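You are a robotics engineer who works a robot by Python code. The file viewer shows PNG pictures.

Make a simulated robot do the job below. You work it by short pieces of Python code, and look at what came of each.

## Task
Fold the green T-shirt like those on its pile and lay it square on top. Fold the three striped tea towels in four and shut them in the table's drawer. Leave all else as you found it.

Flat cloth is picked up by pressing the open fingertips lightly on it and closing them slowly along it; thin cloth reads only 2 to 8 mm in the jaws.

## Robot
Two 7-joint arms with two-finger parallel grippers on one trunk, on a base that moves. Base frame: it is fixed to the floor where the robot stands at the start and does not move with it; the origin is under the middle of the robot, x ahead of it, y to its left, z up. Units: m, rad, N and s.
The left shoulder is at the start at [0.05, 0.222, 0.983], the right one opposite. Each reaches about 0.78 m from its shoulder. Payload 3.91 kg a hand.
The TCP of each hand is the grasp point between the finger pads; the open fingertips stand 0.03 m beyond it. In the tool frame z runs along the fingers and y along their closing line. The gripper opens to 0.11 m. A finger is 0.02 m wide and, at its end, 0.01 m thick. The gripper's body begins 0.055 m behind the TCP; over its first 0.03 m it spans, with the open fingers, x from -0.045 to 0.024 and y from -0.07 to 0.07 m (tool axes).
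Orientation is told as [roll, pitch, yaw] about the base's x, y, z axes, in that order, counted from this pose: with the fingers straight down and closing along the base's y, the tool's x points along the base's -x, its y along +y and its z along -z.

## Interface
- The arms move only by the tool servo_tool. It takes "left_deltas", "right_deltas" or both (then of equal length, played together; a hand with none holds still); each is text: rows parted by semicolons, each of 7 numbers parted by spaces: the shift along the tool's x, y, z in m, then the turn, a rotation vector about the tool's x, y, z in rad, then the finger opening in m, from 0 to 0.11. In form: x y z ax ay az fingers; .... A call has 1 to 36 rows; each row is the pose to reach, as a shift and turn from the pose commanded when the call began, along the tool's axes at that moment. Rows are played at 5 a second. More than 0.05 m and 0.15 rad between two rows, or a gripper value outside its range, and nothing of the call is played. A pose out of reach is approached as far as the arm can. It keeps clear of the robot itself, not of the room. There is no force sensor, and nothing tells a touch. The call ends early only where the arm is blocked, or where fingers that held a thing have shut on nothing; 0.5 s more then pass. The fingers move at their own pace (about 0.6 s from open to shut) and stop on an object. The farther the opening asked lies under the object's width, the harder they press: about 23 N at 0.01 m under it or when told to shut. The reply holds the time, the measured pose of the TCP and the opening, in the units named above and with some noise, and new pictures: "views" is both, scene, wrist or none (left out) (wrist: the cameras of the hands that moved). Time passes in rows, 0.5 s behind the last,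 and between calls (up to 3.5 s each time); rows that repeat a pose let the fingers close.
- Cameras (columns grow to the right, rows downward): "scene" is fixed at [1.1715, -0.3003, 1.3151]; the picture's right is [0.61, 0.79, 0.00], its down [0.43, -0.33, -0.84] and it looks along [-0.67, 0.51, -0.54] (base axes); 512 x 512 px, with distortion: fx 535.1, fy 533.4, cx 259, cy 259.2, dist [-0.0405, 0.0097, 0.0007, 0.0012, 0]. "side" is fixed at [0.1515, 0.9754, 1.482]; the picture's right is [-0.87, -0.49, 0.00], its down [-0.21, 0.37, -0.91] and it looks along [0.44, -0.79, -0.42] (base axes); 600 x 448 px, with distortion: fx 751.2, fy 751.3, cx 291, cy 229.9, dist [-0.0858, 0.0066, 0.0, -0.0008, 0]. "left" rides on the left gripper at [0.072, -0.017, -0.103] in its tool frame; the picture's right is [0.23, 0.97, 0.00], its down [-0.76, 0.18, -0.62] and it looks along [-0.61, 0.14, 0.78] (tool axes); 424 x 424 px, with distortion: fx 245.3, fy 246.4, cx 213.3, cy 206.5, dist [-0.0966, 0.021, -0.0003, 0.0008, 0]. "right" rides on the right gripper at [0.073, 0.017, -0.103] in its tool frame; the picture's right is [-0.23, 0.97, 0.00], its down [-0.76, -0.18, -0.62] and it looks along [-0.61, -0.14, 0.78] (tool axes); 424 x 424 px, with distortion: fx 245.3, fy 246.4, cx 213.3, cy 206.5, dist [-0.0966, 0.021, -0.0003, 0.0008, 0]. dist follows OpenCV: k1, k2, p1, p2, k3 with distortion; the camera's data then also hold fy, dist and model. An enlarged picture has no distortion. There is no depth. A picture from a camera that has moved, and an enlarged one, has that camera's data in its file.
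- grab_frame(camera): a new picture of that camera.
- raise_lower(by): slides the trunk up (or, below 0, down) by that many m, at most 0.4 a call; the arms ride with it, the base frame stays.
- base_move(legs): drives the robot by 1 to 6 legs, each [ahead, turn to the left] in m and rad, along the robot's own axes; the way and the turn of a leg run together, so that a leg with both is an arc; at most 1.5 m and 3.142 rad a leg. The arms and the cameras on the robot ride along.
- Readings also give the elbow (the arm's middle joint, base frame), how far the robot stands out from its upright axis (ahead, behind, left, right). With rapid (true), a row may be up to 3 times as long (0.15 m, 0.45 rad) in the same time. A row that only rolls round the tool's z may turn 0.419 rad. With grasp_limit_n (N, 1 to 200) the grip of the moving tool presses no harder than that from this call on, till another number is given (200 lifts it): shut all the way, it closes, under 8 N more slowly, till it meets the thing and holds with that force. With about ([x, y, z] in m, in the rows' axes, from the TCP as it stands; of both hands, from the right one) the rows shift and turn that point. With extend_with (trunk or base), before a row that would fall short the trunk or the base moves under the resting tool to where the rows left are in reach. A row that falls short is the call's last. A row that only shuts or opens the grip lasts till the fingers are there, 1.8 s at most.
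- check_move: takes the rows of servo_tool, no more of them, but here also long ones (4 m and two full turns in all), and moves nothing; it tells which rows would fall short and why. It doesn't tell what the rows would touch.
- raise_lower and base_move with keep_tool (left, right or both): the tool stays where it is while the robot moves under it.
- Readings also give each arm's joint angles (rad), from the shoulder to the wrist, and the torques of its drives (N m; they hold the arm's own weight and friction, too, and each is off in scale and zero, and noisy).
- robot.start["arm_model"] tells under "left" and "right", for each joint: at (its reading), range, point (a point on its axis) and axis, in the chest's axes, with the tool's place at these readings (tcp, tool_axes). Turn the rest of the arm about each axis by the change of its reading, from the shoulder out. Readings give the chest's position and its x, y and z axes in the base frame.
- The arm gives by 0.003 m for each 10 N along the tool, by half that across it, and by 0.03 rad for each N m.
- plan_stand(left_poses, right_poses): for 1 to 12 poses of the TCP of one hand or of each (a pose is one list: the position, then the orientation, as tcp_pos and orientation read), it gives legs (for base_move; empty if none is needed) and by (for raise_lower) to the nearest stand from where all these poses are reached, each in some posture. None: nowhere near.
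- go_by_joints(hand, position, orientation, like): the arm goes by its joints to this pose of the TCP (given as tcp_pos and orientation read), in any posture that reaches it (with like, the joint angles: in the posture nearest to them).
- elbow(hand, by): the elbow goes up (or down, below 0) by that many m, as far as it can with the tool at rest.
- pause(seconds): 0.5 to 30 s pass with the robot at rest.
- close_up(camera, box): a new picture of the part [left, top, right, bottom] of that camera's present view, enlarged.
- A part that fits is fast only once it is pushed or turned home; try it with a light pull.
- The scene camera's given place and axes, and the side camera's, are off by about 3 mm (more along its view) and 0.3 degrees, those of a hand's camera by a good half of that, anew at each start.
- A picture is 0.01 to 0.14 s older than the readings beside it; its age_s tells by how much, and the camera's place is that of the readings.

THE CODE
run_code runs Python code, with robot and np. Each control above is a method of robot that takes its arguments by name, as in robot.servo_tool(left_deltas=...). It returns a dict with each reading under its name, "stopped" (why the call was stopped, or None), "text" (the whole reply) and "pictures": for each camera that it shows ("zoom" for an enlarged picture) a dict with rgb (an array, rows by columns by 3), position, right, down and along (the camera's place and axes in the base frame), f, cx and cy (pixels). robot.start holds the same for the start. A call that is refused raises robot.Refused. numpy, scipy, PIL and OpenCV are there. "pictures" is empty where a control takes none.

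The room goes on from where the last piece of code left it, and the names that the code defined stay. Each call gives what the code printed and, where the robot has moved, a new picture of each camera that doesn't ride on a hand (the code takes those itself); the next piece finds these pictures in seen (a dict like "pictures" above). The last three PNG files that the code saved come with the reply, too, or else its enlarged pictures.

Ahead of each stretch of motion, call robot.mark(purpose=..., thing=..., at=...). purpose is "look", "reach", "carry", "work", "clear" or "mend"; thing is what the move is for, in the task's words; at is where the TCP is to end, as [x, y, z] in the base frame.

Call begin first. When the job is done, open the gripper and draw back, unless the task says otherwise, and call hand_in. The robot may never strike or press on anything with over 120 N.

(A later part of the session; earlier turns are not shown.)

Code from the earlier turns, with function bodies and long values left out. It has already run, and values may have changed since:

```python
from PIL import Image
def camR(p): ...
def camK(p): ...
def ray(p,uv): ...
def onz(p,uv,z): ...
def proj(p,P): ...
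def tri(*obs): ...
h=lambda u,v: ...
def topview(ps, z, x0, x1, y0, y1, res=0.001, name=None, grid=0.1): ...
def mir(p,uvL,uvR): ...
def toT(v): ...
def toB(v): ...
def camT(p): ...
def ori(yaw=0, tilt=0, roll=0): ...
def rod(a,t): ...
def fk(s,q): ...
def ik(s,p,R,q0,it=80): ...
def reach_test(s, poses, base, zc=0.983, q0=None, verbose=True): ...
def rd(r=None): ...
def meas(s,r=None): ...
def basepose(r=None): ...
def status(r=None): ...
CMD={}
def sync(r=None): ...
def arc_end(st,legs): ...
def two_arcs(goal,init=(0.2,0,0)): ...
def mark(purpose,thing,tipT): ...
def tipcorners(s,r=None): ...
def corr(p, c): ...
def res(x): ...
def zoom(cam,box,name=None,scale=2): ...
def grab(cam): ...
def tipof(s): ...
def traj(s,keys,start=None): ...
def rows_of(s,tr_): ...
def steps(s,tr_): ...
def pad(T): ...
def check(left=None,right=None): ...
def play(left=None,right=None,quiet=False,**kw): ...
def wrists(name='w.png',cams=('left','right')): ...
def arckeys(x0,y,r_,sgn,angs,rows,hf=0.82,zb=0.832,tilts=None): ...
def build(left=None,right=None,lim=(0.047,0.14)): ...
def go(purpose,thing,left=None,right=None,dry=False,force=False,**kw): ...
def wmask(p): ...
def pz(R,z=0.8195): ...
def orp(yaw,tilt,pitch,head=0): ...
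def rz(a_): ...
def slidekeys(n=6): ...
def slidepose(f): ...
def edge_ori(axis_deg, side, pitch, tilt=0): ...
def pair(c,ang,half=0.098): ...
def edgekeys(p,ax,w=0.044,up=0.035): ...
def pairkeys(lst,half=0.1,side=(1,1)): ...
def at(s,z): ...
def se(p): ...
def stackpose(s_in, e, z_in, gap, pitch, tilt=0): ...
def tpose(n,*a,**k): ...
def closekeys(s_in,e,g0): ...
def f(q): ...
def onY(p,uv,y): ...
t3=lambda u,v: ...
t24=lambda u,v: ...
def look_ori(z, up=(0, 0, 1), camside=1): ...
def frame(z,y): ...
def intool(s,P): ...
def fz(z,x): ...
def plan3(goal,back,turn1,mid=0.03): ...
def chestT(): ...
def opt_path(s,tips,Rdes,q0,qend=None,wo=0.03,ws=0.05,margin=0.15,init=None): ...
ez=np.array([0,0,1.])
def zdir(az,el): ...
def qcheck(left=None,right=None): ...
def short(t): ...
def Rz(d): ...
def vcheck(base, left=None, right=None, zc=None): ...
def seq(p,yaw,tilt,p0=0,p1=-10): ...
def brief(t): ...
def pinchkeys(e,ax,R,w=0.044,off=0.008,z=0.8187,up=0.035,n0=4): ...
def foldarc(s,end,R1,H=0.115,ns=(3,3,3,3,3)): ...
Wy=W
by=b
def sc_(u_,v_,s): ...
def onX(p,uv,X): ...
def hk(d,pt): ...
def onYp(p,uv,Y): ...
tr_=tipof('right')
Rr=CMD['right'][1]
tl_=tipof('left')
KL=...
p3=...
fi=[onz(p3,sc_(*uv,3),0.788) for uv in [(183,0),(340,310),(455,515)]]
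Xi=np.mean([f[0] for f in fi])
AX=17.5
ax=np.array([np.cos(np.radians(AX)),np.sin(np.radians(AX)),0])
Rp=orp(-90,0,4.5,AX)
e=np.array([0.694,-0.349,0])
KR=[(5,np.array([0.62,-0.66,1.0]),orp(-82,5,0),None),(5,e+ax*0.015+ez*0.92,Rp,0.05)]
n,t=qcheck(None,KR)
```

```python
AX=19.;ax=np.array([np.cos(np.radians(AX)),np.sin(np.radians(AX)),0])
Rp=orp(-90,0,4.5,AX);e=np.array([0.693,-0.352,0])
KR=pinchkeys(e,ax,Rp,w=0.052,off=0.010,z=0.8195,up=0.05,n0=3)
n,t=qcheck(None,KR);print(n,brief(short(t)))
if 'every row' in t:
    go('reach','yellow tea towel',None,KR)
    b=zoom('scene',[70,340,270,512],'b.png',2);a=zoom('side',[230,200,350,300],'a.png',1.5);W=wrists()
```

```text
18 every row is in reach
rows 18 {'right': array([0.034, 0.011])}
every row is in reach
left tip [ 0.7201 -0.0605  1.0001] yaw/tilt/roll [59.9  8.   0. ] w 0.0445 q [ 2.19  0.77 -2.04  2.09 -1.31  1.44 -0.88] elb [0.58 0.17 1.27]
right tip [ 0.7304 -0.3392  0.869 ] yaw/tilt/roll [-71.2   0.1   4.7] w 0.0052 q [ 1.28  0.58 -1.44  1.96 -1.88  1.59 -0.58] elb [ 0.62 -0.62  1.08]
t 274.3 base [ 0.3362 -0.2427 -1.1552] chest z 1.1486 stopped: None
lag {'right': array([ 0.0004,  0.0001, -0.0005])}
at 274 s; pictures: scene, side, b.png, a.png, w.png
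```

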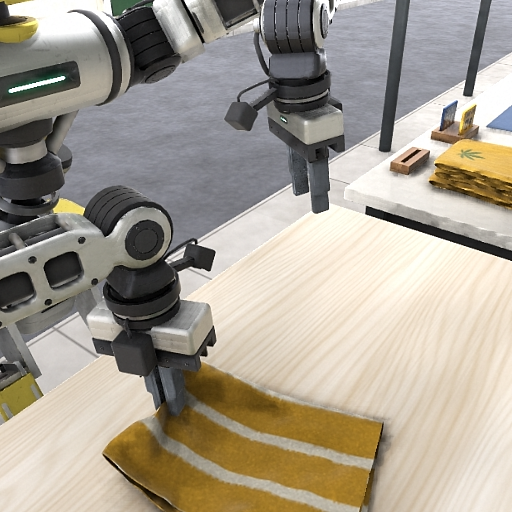

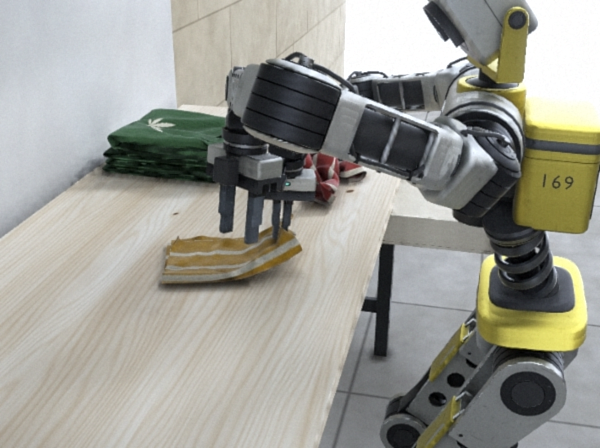

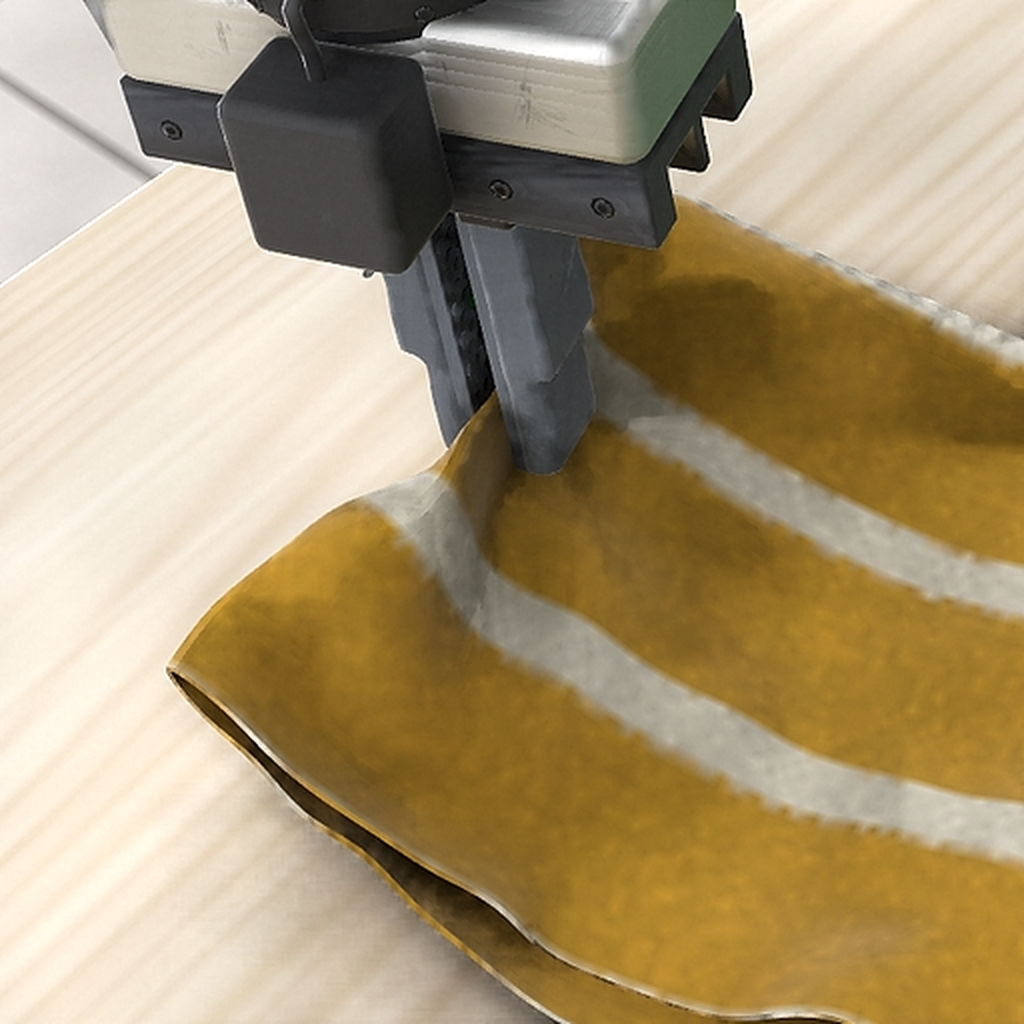

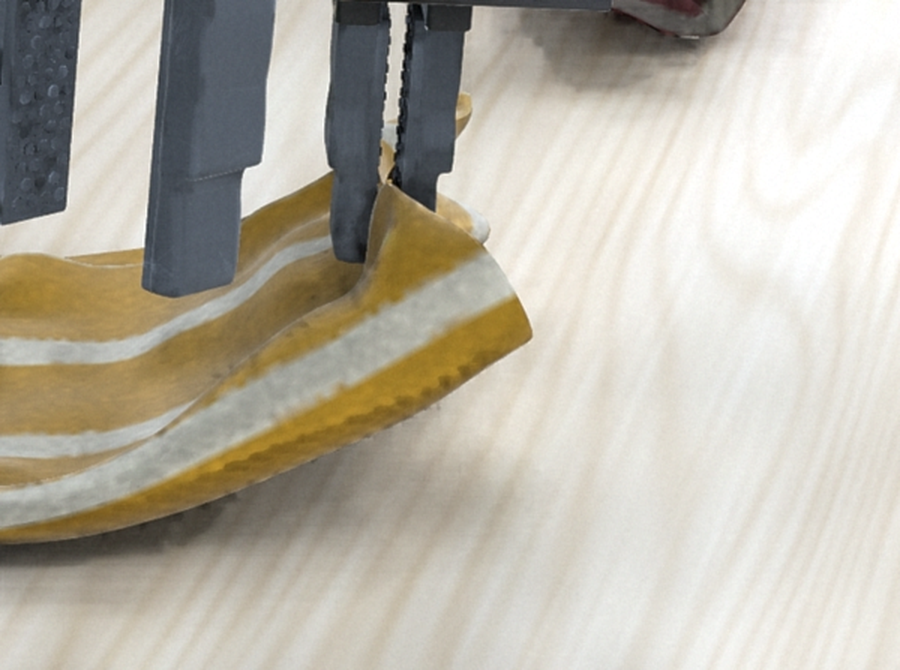

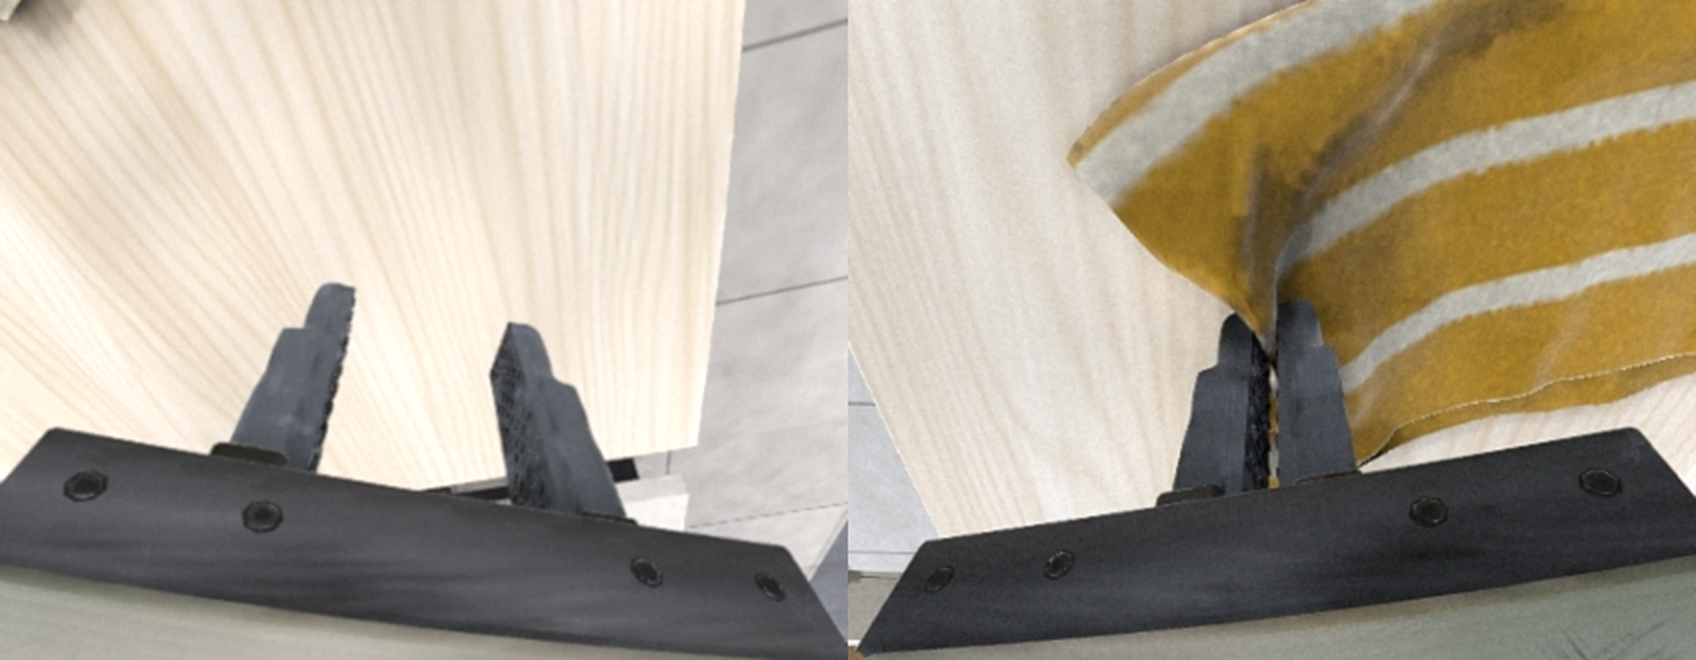

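```python
KR=[(4,np.array([0.77,-0.33,0.99]),orp(-90,0,6,19),None),(4,np.array([0.77,-0.37,1.11]),orp(-90,0,8,10),None),(5,np.array([0.68,-0.58,1.18]),orp(-90,0,12,-25),None),(5,np.array([0.53,-0.86,1.15]),orp(-90,0,20,-65),None),(7,np.array([0.432,-1.07,1.01]),orp(-90,0,28,-90),None)]
lay=[(np.array([0.432,-1.08,0.95]),orp(-90,0,30,-90)),(np.array([0.432,-0.98,0.85]),orp(-90,0,32,-90)),(np.array([0.432,-0.9,0.76]),orp(-90,0,34,-90)),(np.array([0.432,-0.87,0.72]),orp(-90,0,35,-90))]
n,t=qcheck(None,KR+[(3,p_,R_,None) for p_,R_ in lay]);print(n,brief(short(t)))
if 'every row' in t:
    go('carry','yellow tea towel',None,KR)
    a=zoom('side',[340,60,500,260],'a.png',1.5);p1=grab('right');Image.fromarray(p1['rgb'][:300]).resize((1272,900),Image.LANCZOS).save('w.png')
```

```text
42 right hand would fall short: row 14..36 (row 14: joint 1, 6 at its end; short by 0.006 m and 0.017 rad
at 274 s; pictures: scene, side
```

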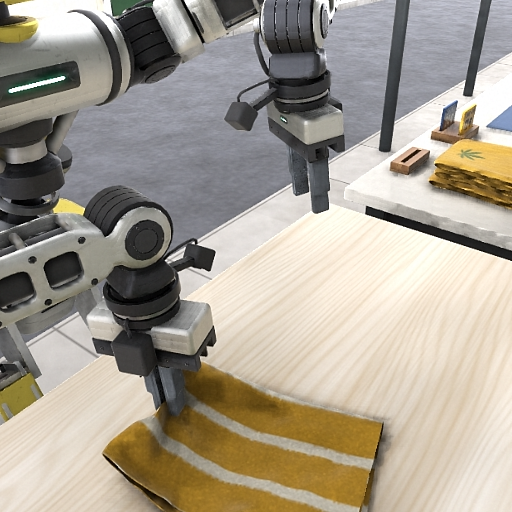

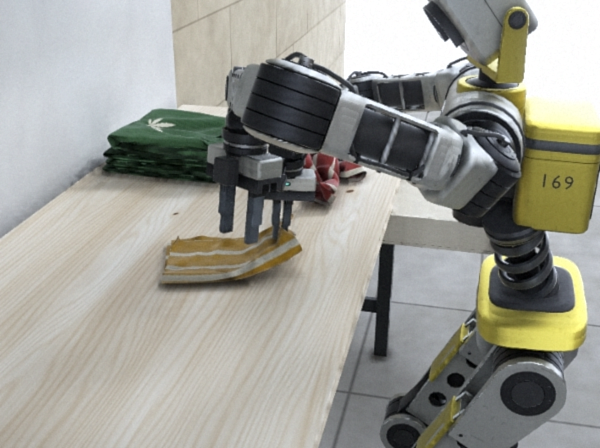

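```python
for xx,pp in [(0.72,22),(0.75,26),(0.78,30)]:
    KR=[(4,np.array([0.77,-0.33,0.99]),orp(-90,0,10,19),None),(4,np.array([0.79,-0.38,1.11]),orp(-90,0,18,10),None),(5,np.array([xx,-0.61,1.17]),orp(-90,0,pp,-25),None),(5,np.array([xx-0.14,-0.89,1.15]),orp(-90,0,28,-62),None),(7,np.array([0.432,-1.07,1.01]),orp(-90,0,30,-90),None)]
    n,t=qcheck(None,KR+[(3,p_,R_,None) for p_,R_ in lay]);print(n,brief(short(t)))
    if 'every row' in t:
        go('carry','yellow tea towel',None,KR)
        a=zoom('side',[340,60,500,260],'a.png',1.5);p1=grab('right');Image.fromarray(p1['rgb'][:300]).resize((1272,900),Image.LANCZOS).save('w.png');break
```

```text
41 right hand would fall short: row 15..33 (row 15: joint 1, 6 at its end; short by 0.004 m and 0.0 rad
43 right hand would fall short: row 17..22 (row 17: joint 1, 6 at its end; short by 0.03 m and 0.052 rad
43 every row is in reach
rows 31 {'right': array([0.045, 0.114])}
every row is in reach
left tip [ 0.7201 -0.0605  1.    ] yaw/tilt/roll [59.9  8.   0. ] w 0.0445 q [ 2.19  0.77 -2.04  2.09 -1.31  1.44 -0.88] elb [0.58 0.17 1.27]
right tip [ 0.4322 -1.0693  1.0094] yaw/tilt/roll [180.   -0.1  30.1] w 0.0049 q [ 1.97  2.02 -1.5   1.25 -2.22  1.51 -0.91] elb [ 0.27 -0.74  1.11]
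t 281.1 base [ 0.3362 -0.2427 -1.1552] chest z 1.1493 stopped: None
lag {'right': array([ 0.0001,  0.0007, -0.0006])}
at 282 s; pictures: scene, side, a.png, w.png
```

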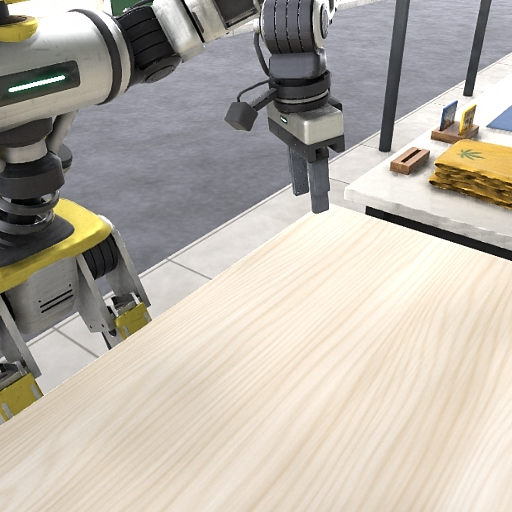

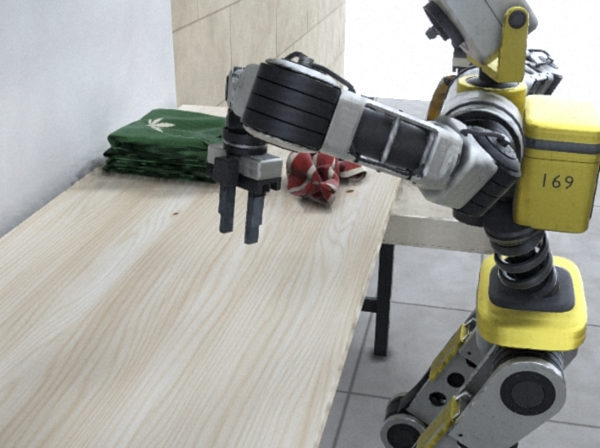

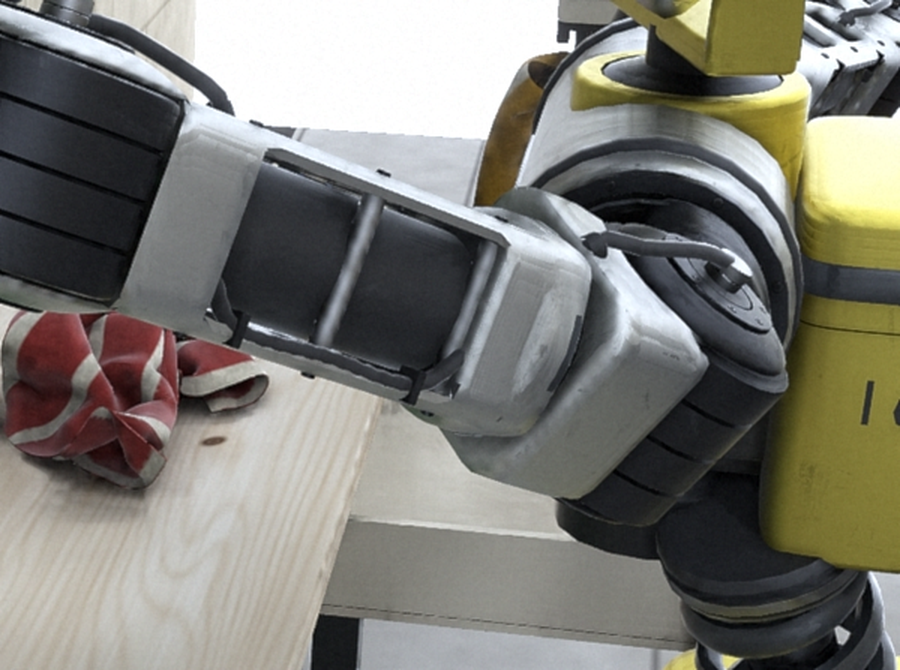

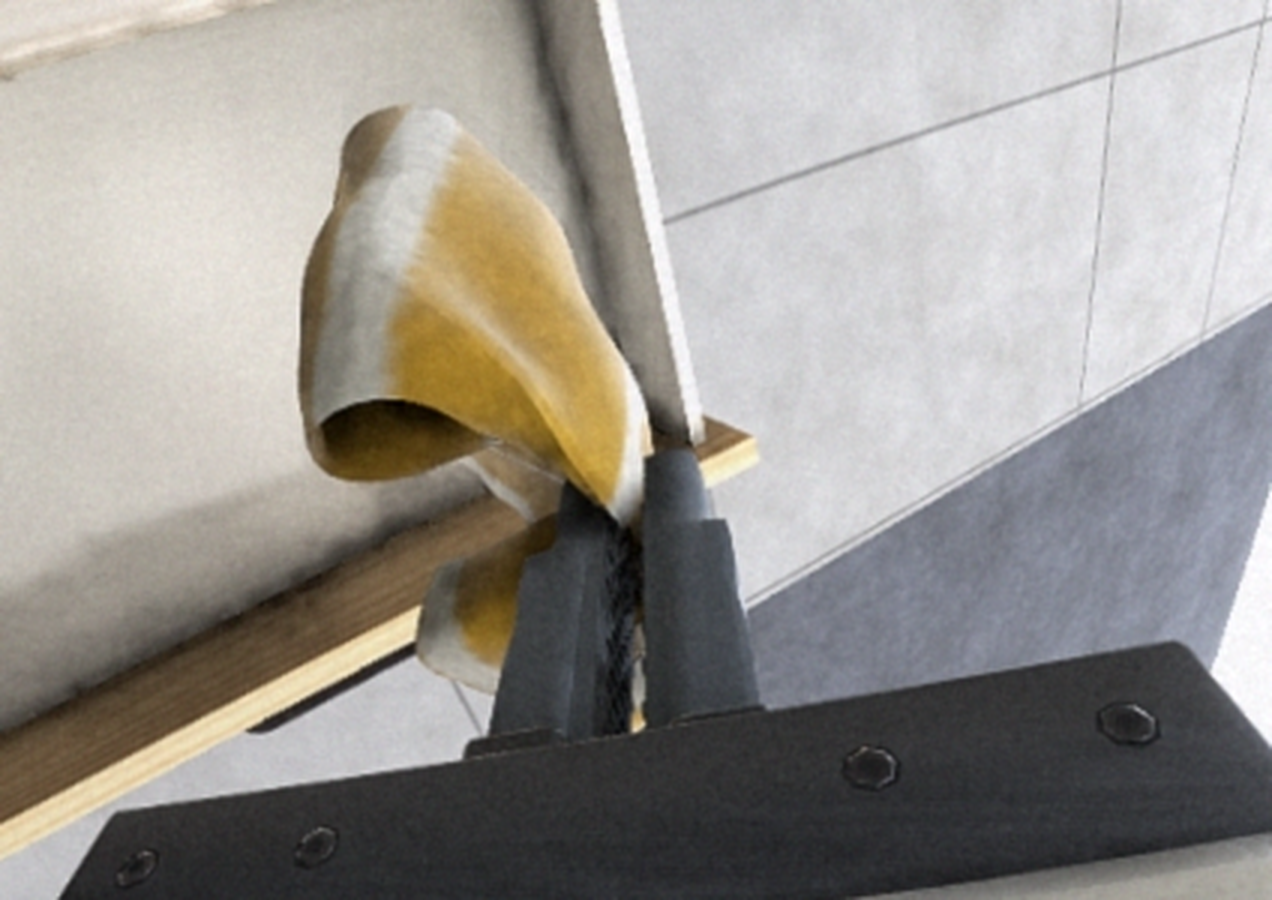

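```python
print('wall top corner',tri((p3,sc_(581,704,3)),(p1,sc_(690,443,3))))
for z in (0.69,0.70,0.71,0.72):
    print(z,'front foot p1',[np.round(onz(p1,sc_(*uv,3),z)[0],3) for uv in [(0,738),(250,612),(480,498)]],'p3',[np.round(onz(p3,sc_(*uv,3),z)[0],3) for uv in [(283,0),(400,265),(490,465)]],
      'far foot p1',[np.round(onz(p1,sc_(*uv,3),z)[1],3) for uv in [(532,0),(565,150),(600,270)]],'p3',[np.round(onz(p3,sc_(*uv,3),z)[1],3) for uv in [(590,633),(780,602)]])
print('front inner top',[np.round(onz(p1,sc_(*uv,3),0.788),3) for uv in [(0,835),(400,615)]])
for uv in [(400,105),(345,140),(440,110)]:print([np.round(onz(p1,sc_(*uv,3),z),3) for z in (0.77,0.8,0.85)])
z2=zoom('right',[60,0,280,240],'b.png',2)
```

```text
wall top corner (array([ 0.3158, -1.2077,  0.7731]), [0.0008, 0.0008])
0.69 front foot p1 [np.float64(0.301), np.float64(0.301), np.float64(0.302)] p3 [np.float64(0.306), np.float64(0.304), np.float64(0.302)] far foot p1 [np.float64(-1.217), np.float64(-1.214), np.float64(-1.216)] p3 [np.float64(-1.22), np.float64(-1.225)]
0.7 front foot p1 [np.float64(0.306), np.float64(0.306), np.float64(0.307)] p3 [np.float64(0.309), np.float64(0.308), np.float64(0.306)] far foot p1 [np.float64(-1.212), np.float64(-1.209), np.float64(-1.212)] p3 [np.float64(-1.209), np.float64(-1.214)]
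0.71 front foot p1 [np.float64(0.311), np.float64(0.31), np.float64(0.311)] p3 [np.float64(0.313), np.float64(0.311), np.float64(0.31)] far foot p1 [np.float64(-1.208), np.float64(-1.205), np.float64(-1.207)] p3 [np.float64(-1.198), np.float64(-1.203)]
0.72 front foot p1 [np.float64(0.315), np.float64(0.315), np.float64(0.316)] p3 [np.float64(0.317), np.float64(0.315), np.float64(0.314)] far foot p1 [np.float64(-1.203), np.float64(-1.2), np.float64(-1.203)] p3 [np.float64(-1.187), np.float64(-1.191)]
front inner top [array([ 0.302, -0.801,  0.788]), array([ 0.308, -1.015,  0.788])]
[array([ 0.516, -1.111,  0.77 ]), array([ 0.515, -1.103,  0.8  ]), array([ 0.513, -1.09 ,  0.85 ])]
[array([ 0.51 , -1.084,  0.77 ]), array([ 0.509, -1.078,  0.8  ]), array([ 0.508, -1.069,  0.85 ])]
[array([ 0.51 , -1.126,  0.77 ]), array([ 0.509, -1.117,  0.8  ]), array([ 0.508, -1.102,  0.85 ])]
at 283 s; pictures: b.png
```

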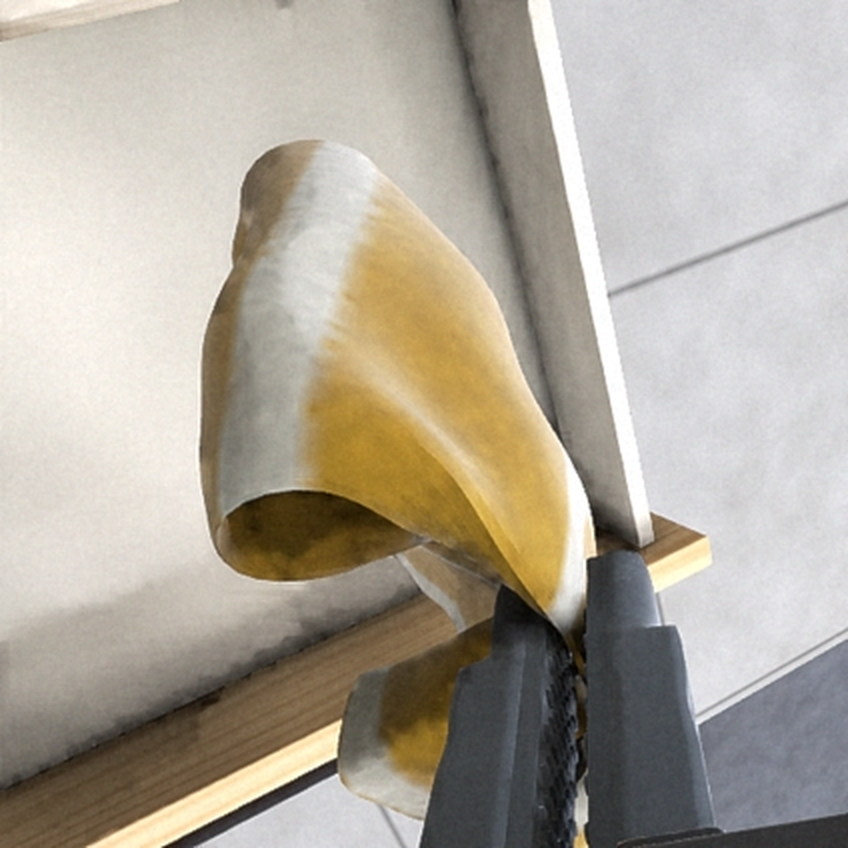

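```python
def laykeys(Xc,Yc,zf,Lr=0.235,pt=33,tilt=-5,zend=0.021):
    K=[]
    for n,ang in [(3,8),(3,30),(3,55),(3,78),(2,90)]:
        a_=np.radians(ang);rr=Lr*(1-0.04*np.sin(2*a_))
        K.append((n,np.array([Xc,Yc+rr*np.sin(a_),zf+max(zend,rr*np.cos(a_)+0.004)]),orp(-90,tilt*min(1,ang/50),30+(pt-30)*ang/90,-90),None))
    return K
KR=laykeys(0.429,-1.122,0.701);print(np.round([k[1] for k in KR],3))
n,t=qcheck(None,KR);print(n,brief(short(t)))
if 'every row' in t:
    go('carry','yellow tea towel',None,KR)
    p1=grab('right');Image.fromarray(p1['rgb'][:300]).resize((1272,900),Image.LANCZOS).save('w.png');a=zoom('side',[370,150,490,260],'a.png',1.5)
```

```text
[[ 0.429 -1.09   0.935]
 [ 0.429 -1.009  0.901]
 [ 0.429 -0.937  0.835]
 [ 0.429 -0.896  0.753]
 [ 0.429 -0.887  0.722]]
14 every row is in reach
rows 14 {'right': array([0.035, 0.014])}
every row is in reach
left tip [ 0.72   -0.0604  1.    ] yaw/tilt/roll [59.9  8.   0. ] w 0.0445 q [ 2.19  0.77 -2.04  2.09 -1.31  1.44 -0.88] elb [0.58 0.17 1.27]
right tip [ 0.4296 -0.8865  0.7213] yaw/tilt/roll [-177.2   -4.    33.1] w 0.0049 q [ 1.87  2.32 -2.51  1.83 -2.75  0.84  0.16] elb [ 0.19 -0.69  1.08]
t 286.7 base [ 0.3362 -0.2427 -1.1552] chest z 1.1494 stopped: None
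lag {'right': array([ 0.0007,  0.0006, -0.0007])}
at 287 s; pictures: scene, side, w.png, a.png
```

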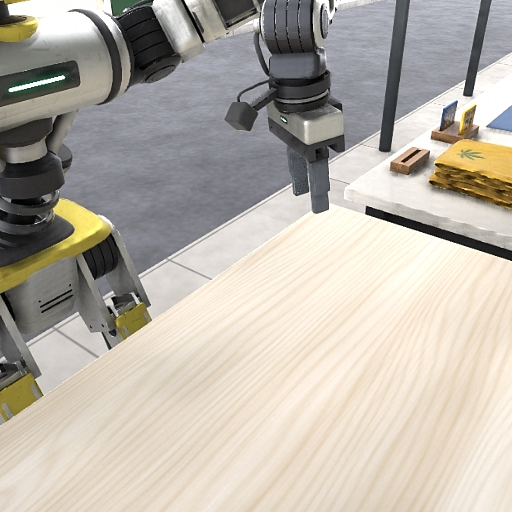

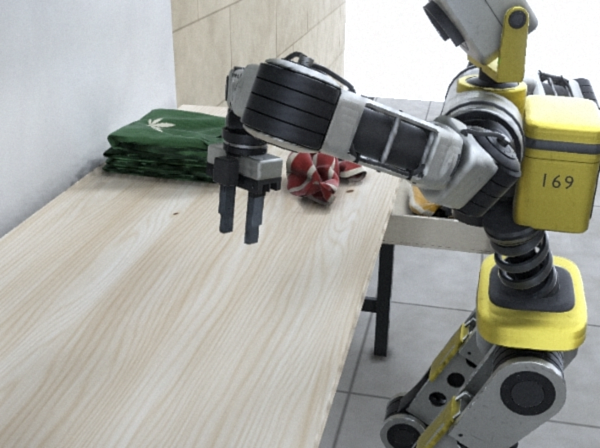

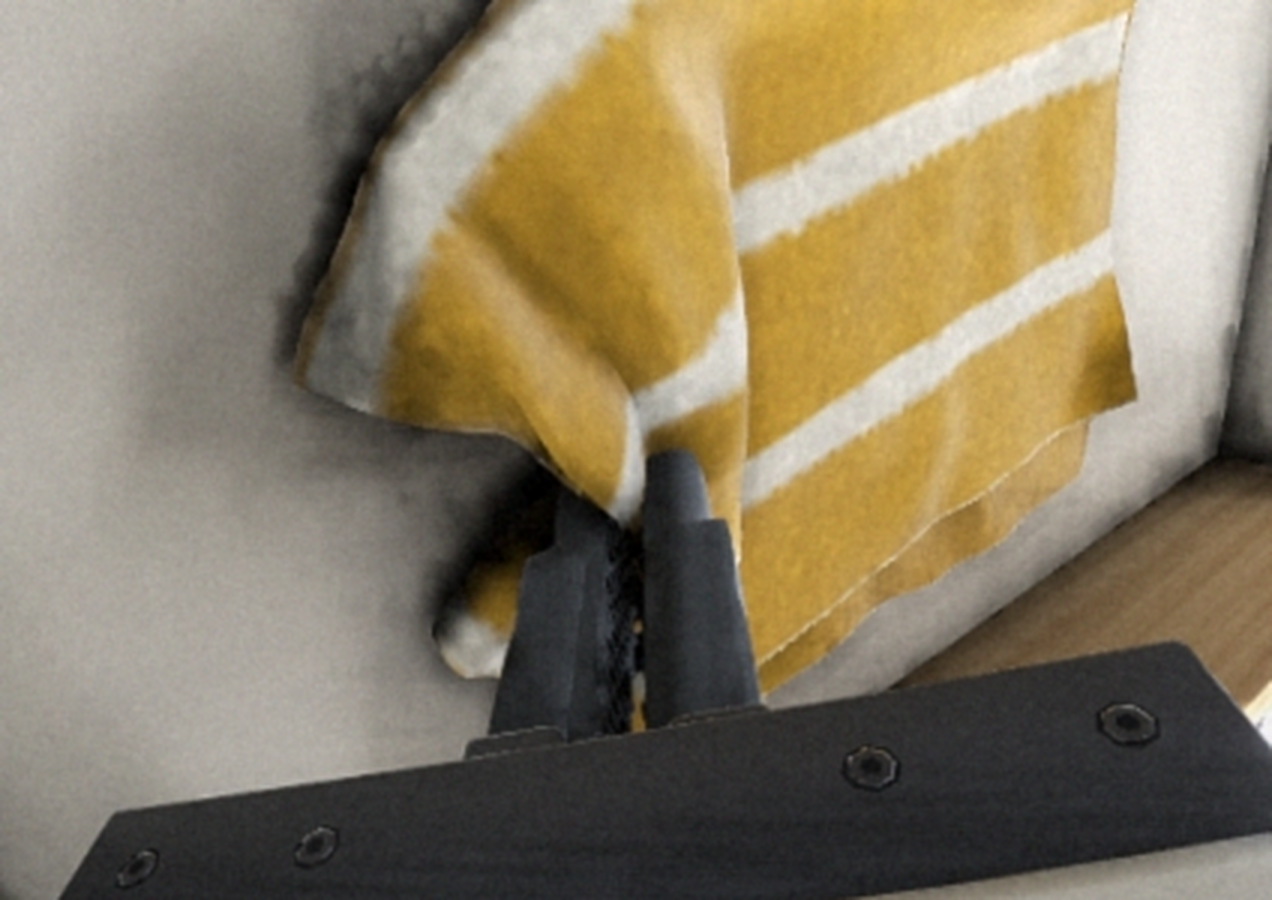

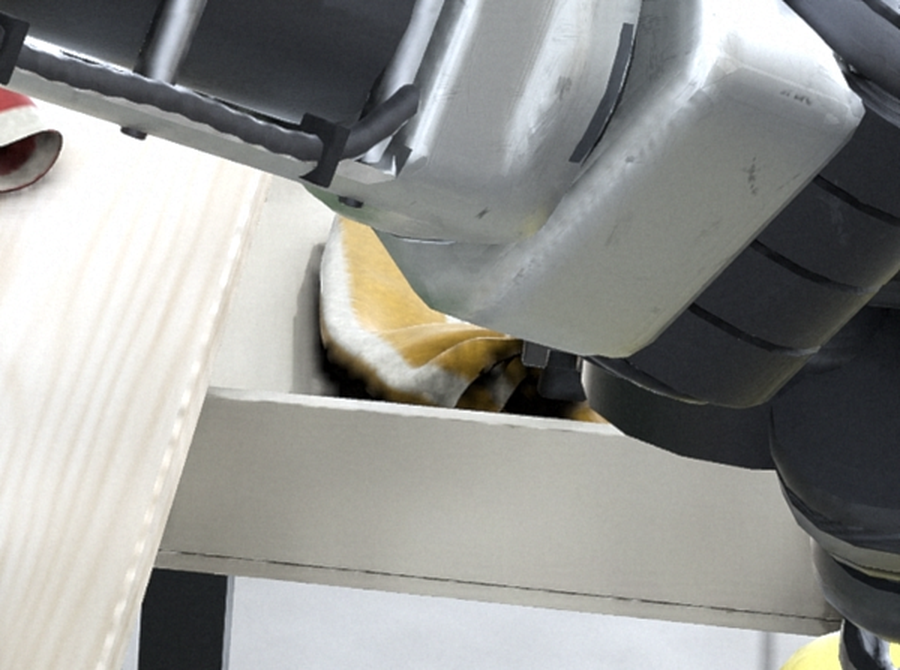

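```python
KR=[(6,np.array([0.429,-0.878,0.711]),orp(-90,-4,-4,-90),None)]
n,t=qcheck(None,KR);print(n,brief(short(t)))
if 'every row' in t:
    go('carry','yellow tea towel',None,KR)
    p1=grab('right');Image.fromarray(p1['rgb'][:300]).resize((1272,900),Image.LANCZOS).save('w.png');a=zoom('side',[370,150,490,260],'a.png',1.5)
```

```text
6 every row is in reach
rows 6 {'right': array([0.003, 0.132])}
every row is in reach
left tip [ 0.7201 -0.0603  1.    ] yaw/tilt/roll [59.9  8.   0. ] w 0.0445 q [ 2.19  0.77 -2.04  2.09 -1.31  1.44 -0.88] elb [0.58 0.17 1.27]
right tip [ 0.4301 -0.8786  0.7118] yaw/tilt/roll [179.6  -4.2  -3.8] w 0.0049 q [ 1.78  2.05 -2.42  1.35 -1.4   0.89 -0.77] elb [ 0.25 -0.73  1.11]
t 288.5 base [ 0.3362 -0.2427 -1.1552] chest z 1.1486 stopped: None
lag {'right': array([ 0.0009, -0.0005,  0.0008])}
at 288 s; pictures: scene, side, w.png, a.png
```

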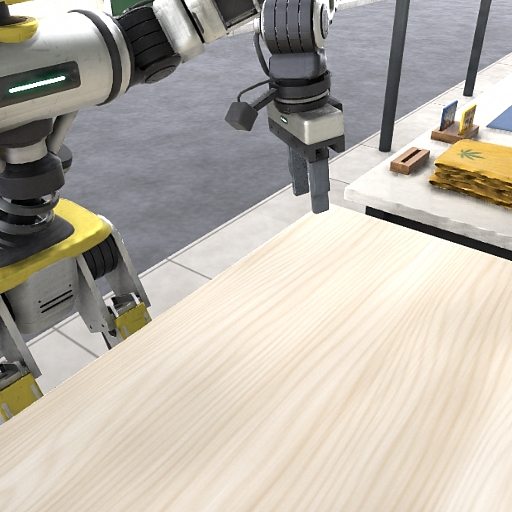

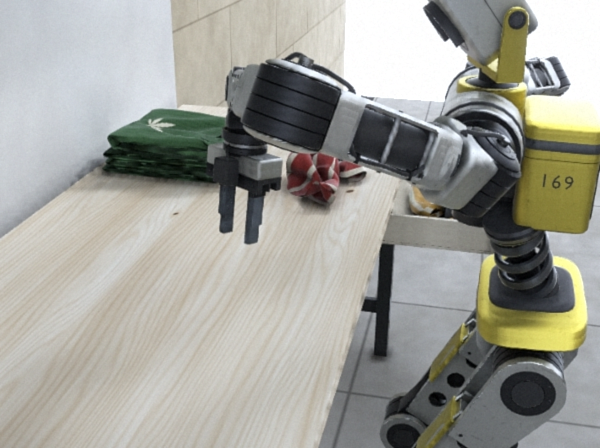

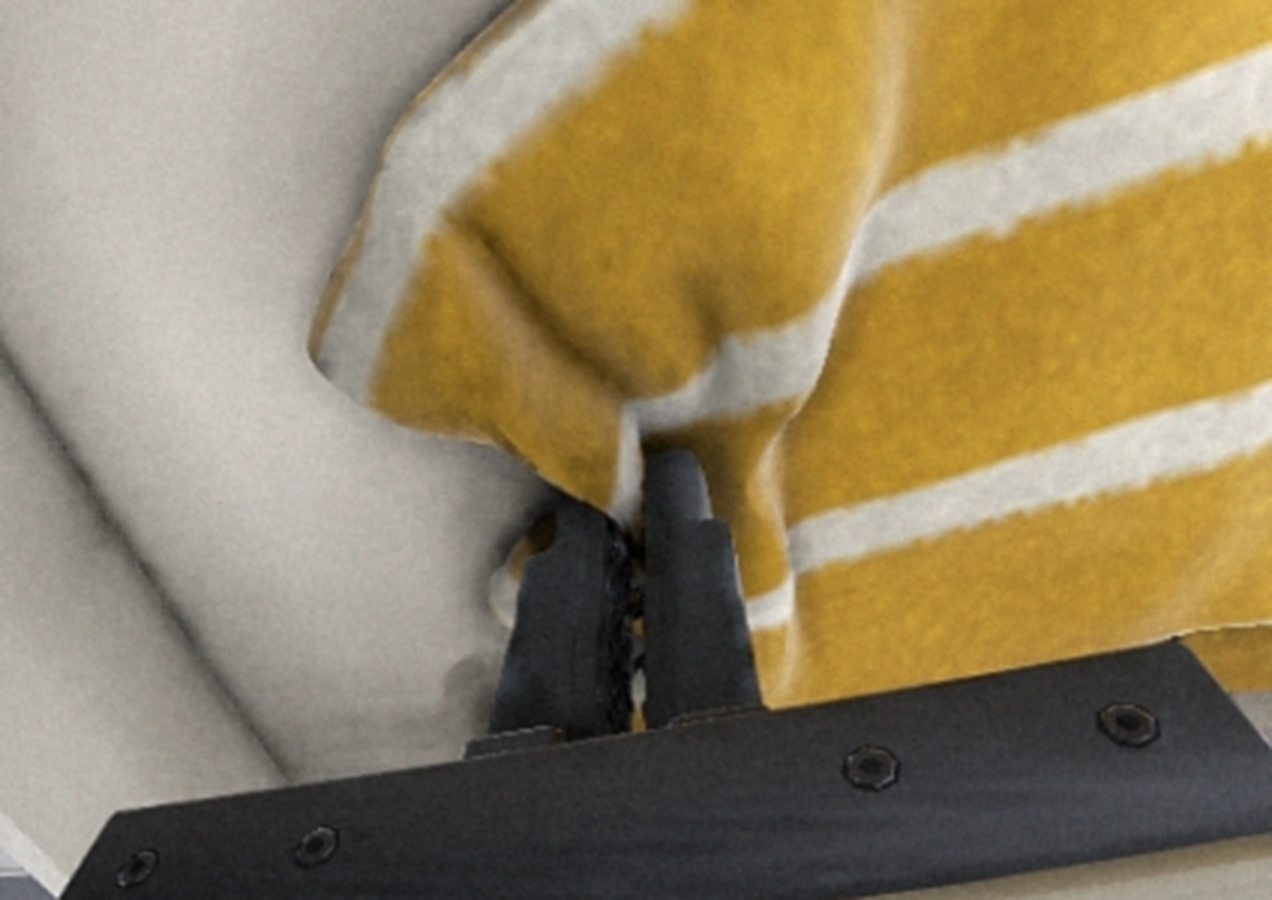

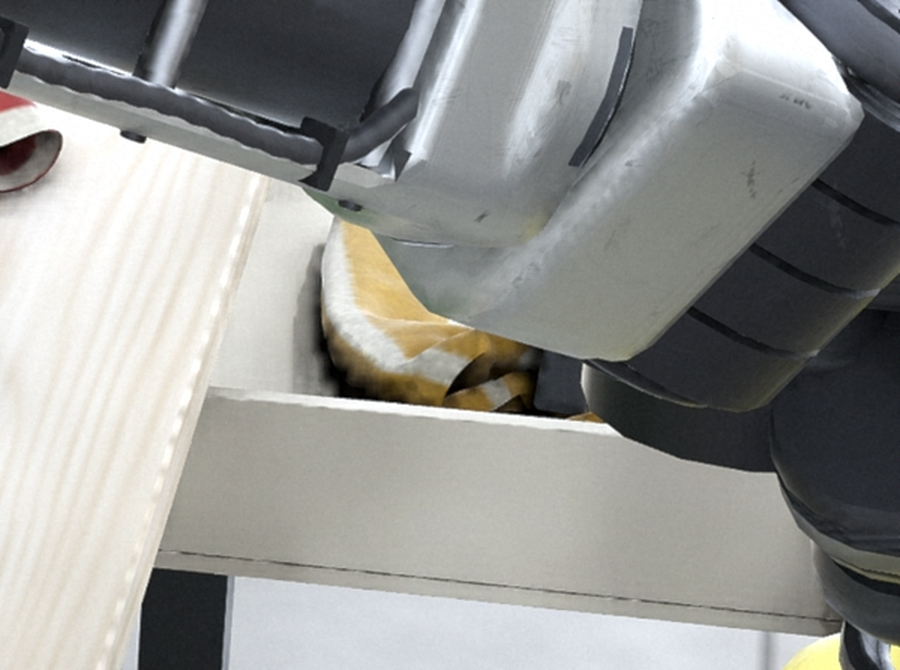

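```python
t0=tipof('right')
KR=[(2,t0+[0,0.01,0.001],None,0.026),(4,t0+[0,0.05,0.002],None,0.026),(3,t0+[0,0.055,0.06],None,0.03),(5,np.array([0.42,-0.86,0.93]),orp(-70,0,8,-90),0.04)]
n,t=qcheck(None,KR);print(n,brief(short(t)))
if 'every row' in t:
    go('clear','yellow tea towel',None,KR)
    p1=grab('right');Image.fromarray(p1['rgb'][:300]).resize((1272,900),Image.LANCZOS).save('w.png');a=zoom('side',[370,150,490,260],'a.png',1.5)
```

```text
14 every row is in reach
rows 14 {'right': array([0.042, 0.104])}
every row is in reach
left tip [ 0.7201 -0.0605  0.9999] yaw/tilt/roll [59.9  8.   0.1] w 0.0445 q [ 2.19  0.77 -2.04  2.09 -1.31  1.44 -0.88] elb [0.58 0.17 1.27]
right tip [ 0.4199 -0.8595  0.9296] yaw/tilt/roll [-160.2    2.7    7.3] w 0.04 q [ 1.35  2.38 -1.54  1.93 -1.59  1.34 -0.8 ] elb [ 0.18 -0.68  1.19]
t 291.6 base [ 0.3362 -0.2427 -1.1552] chest z 1.1491 stopped: None
lag {'right': array([-0.    ,  0.0003, -0.0004])}
at 292 s; pictures: scene, side, w.png, a.png
```

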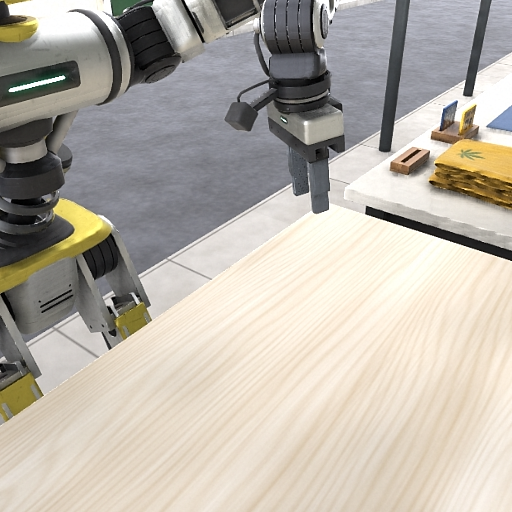

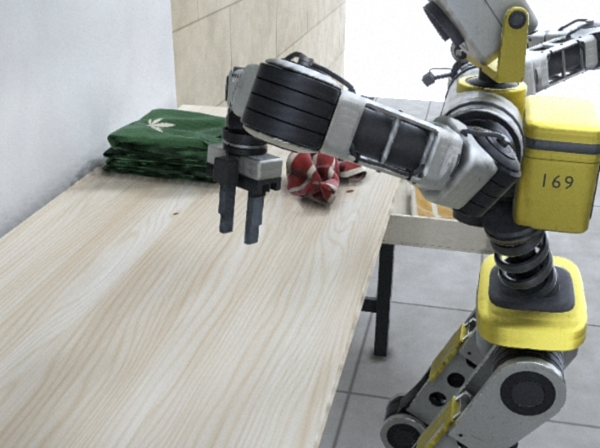

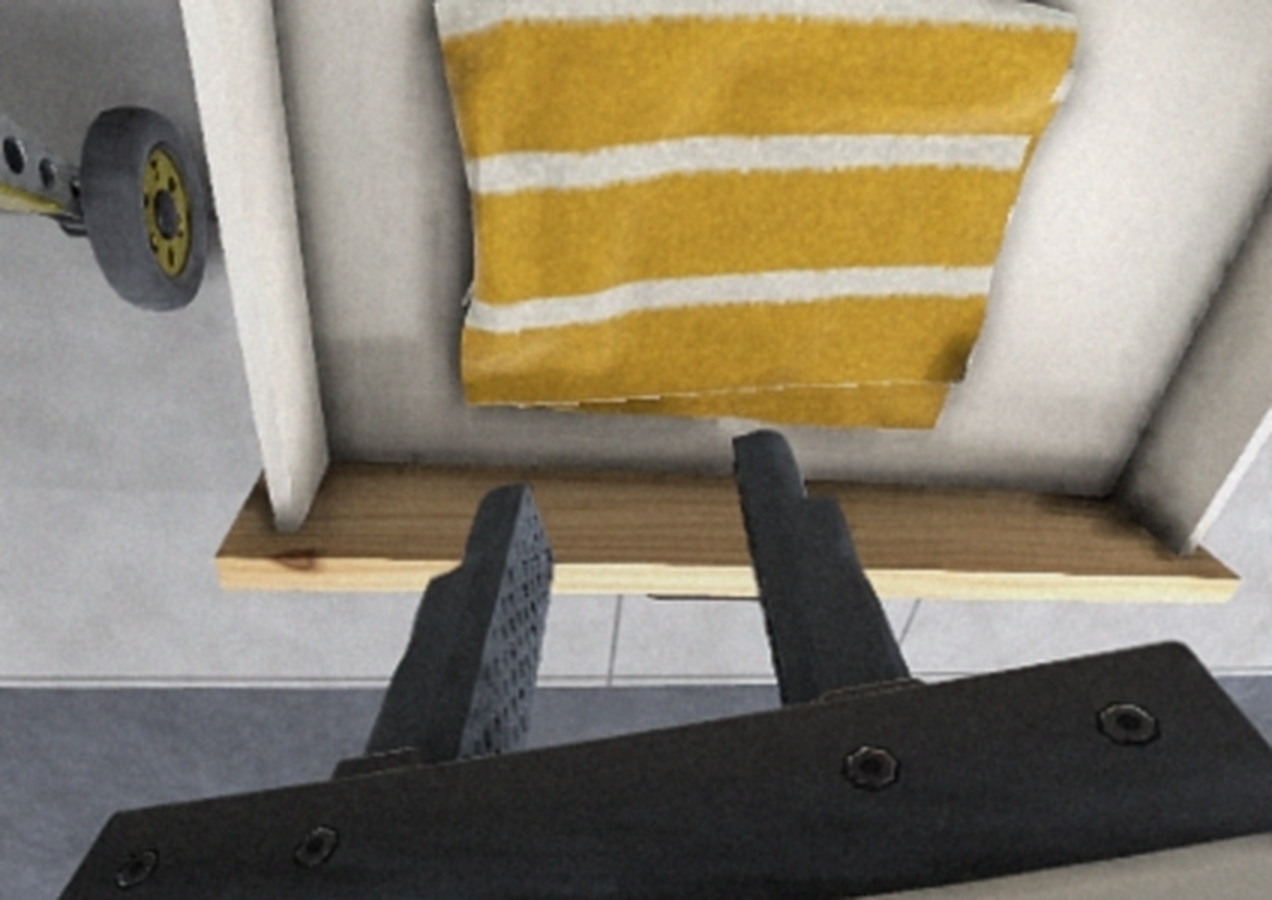

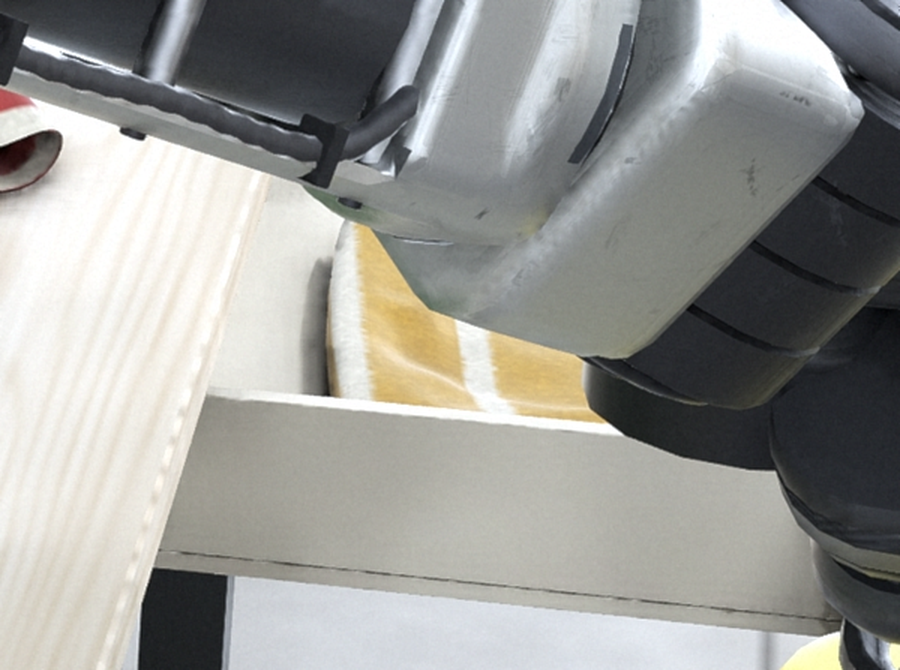

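```python
p1['mask']=wmask(p1) if not isinstance(wmask(p1),dict) else wmask(p1)['mask']
topview([p1],0.711,0.26,0.56,-1.26,-0.68,0.0005,'b.png',0.05)
z2=zoom('right',[130,0,270,150],'a.png',2)
print('near foot',[np.round(onz(p1,sc_(*uv,3),0.701),3) for uv in [(275,0),(330,460)]],'near top',np.round(onz(p1,sc_(300,525,3),0.773),3),'front end',np.round(onz(p1,sc_(217,555,3),0.788),3))
pY=p1
```

```text
near foot [array([ 0.501, -0.741,  0.701]), array([ 0.309, -0.741,  0.701])] near top [ 0.314 -0.742  0.773] front end [ 0.308 -0.71   0.788]
at 292 s; pictures: b.png, a.png
```

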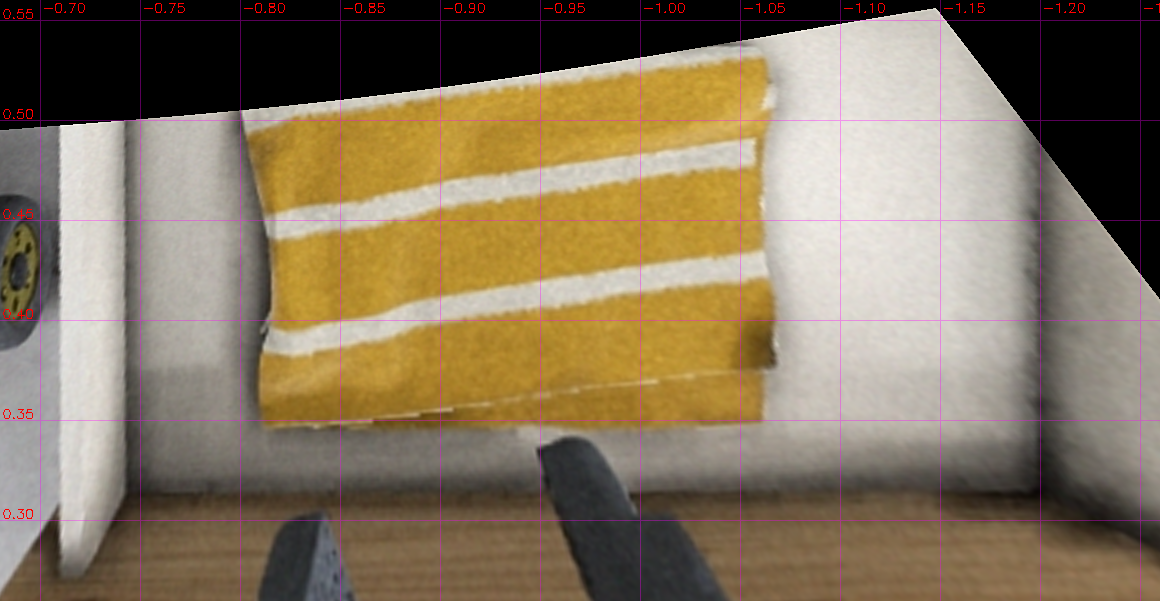

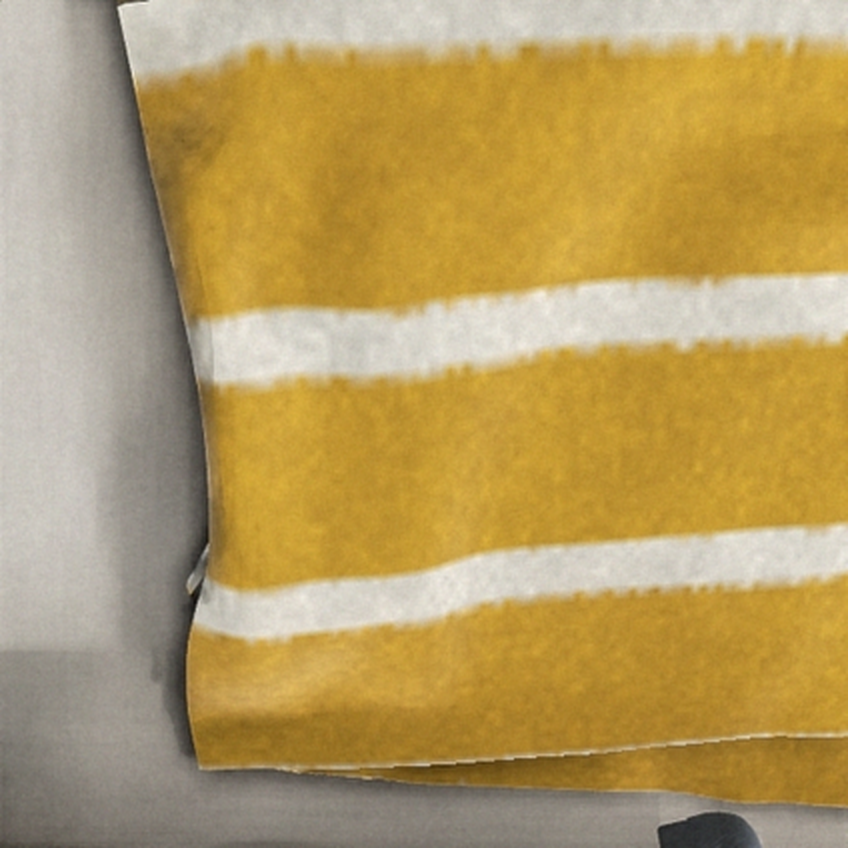

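```python
z2=zoom('right',[150,90,340,170],None)
im=z2['rgb'].astype(float);im=np.clip((im-90)*1.9,0,255).astype(np.uint8);Image.fromarray(im).resize((im.shape[1]*4,im.shape[0]*4),Image.LANCZOS).save('a.png');print(im.shape)
```

```text
(424, 424, 3)
at 292 s; pictures: a.png
```

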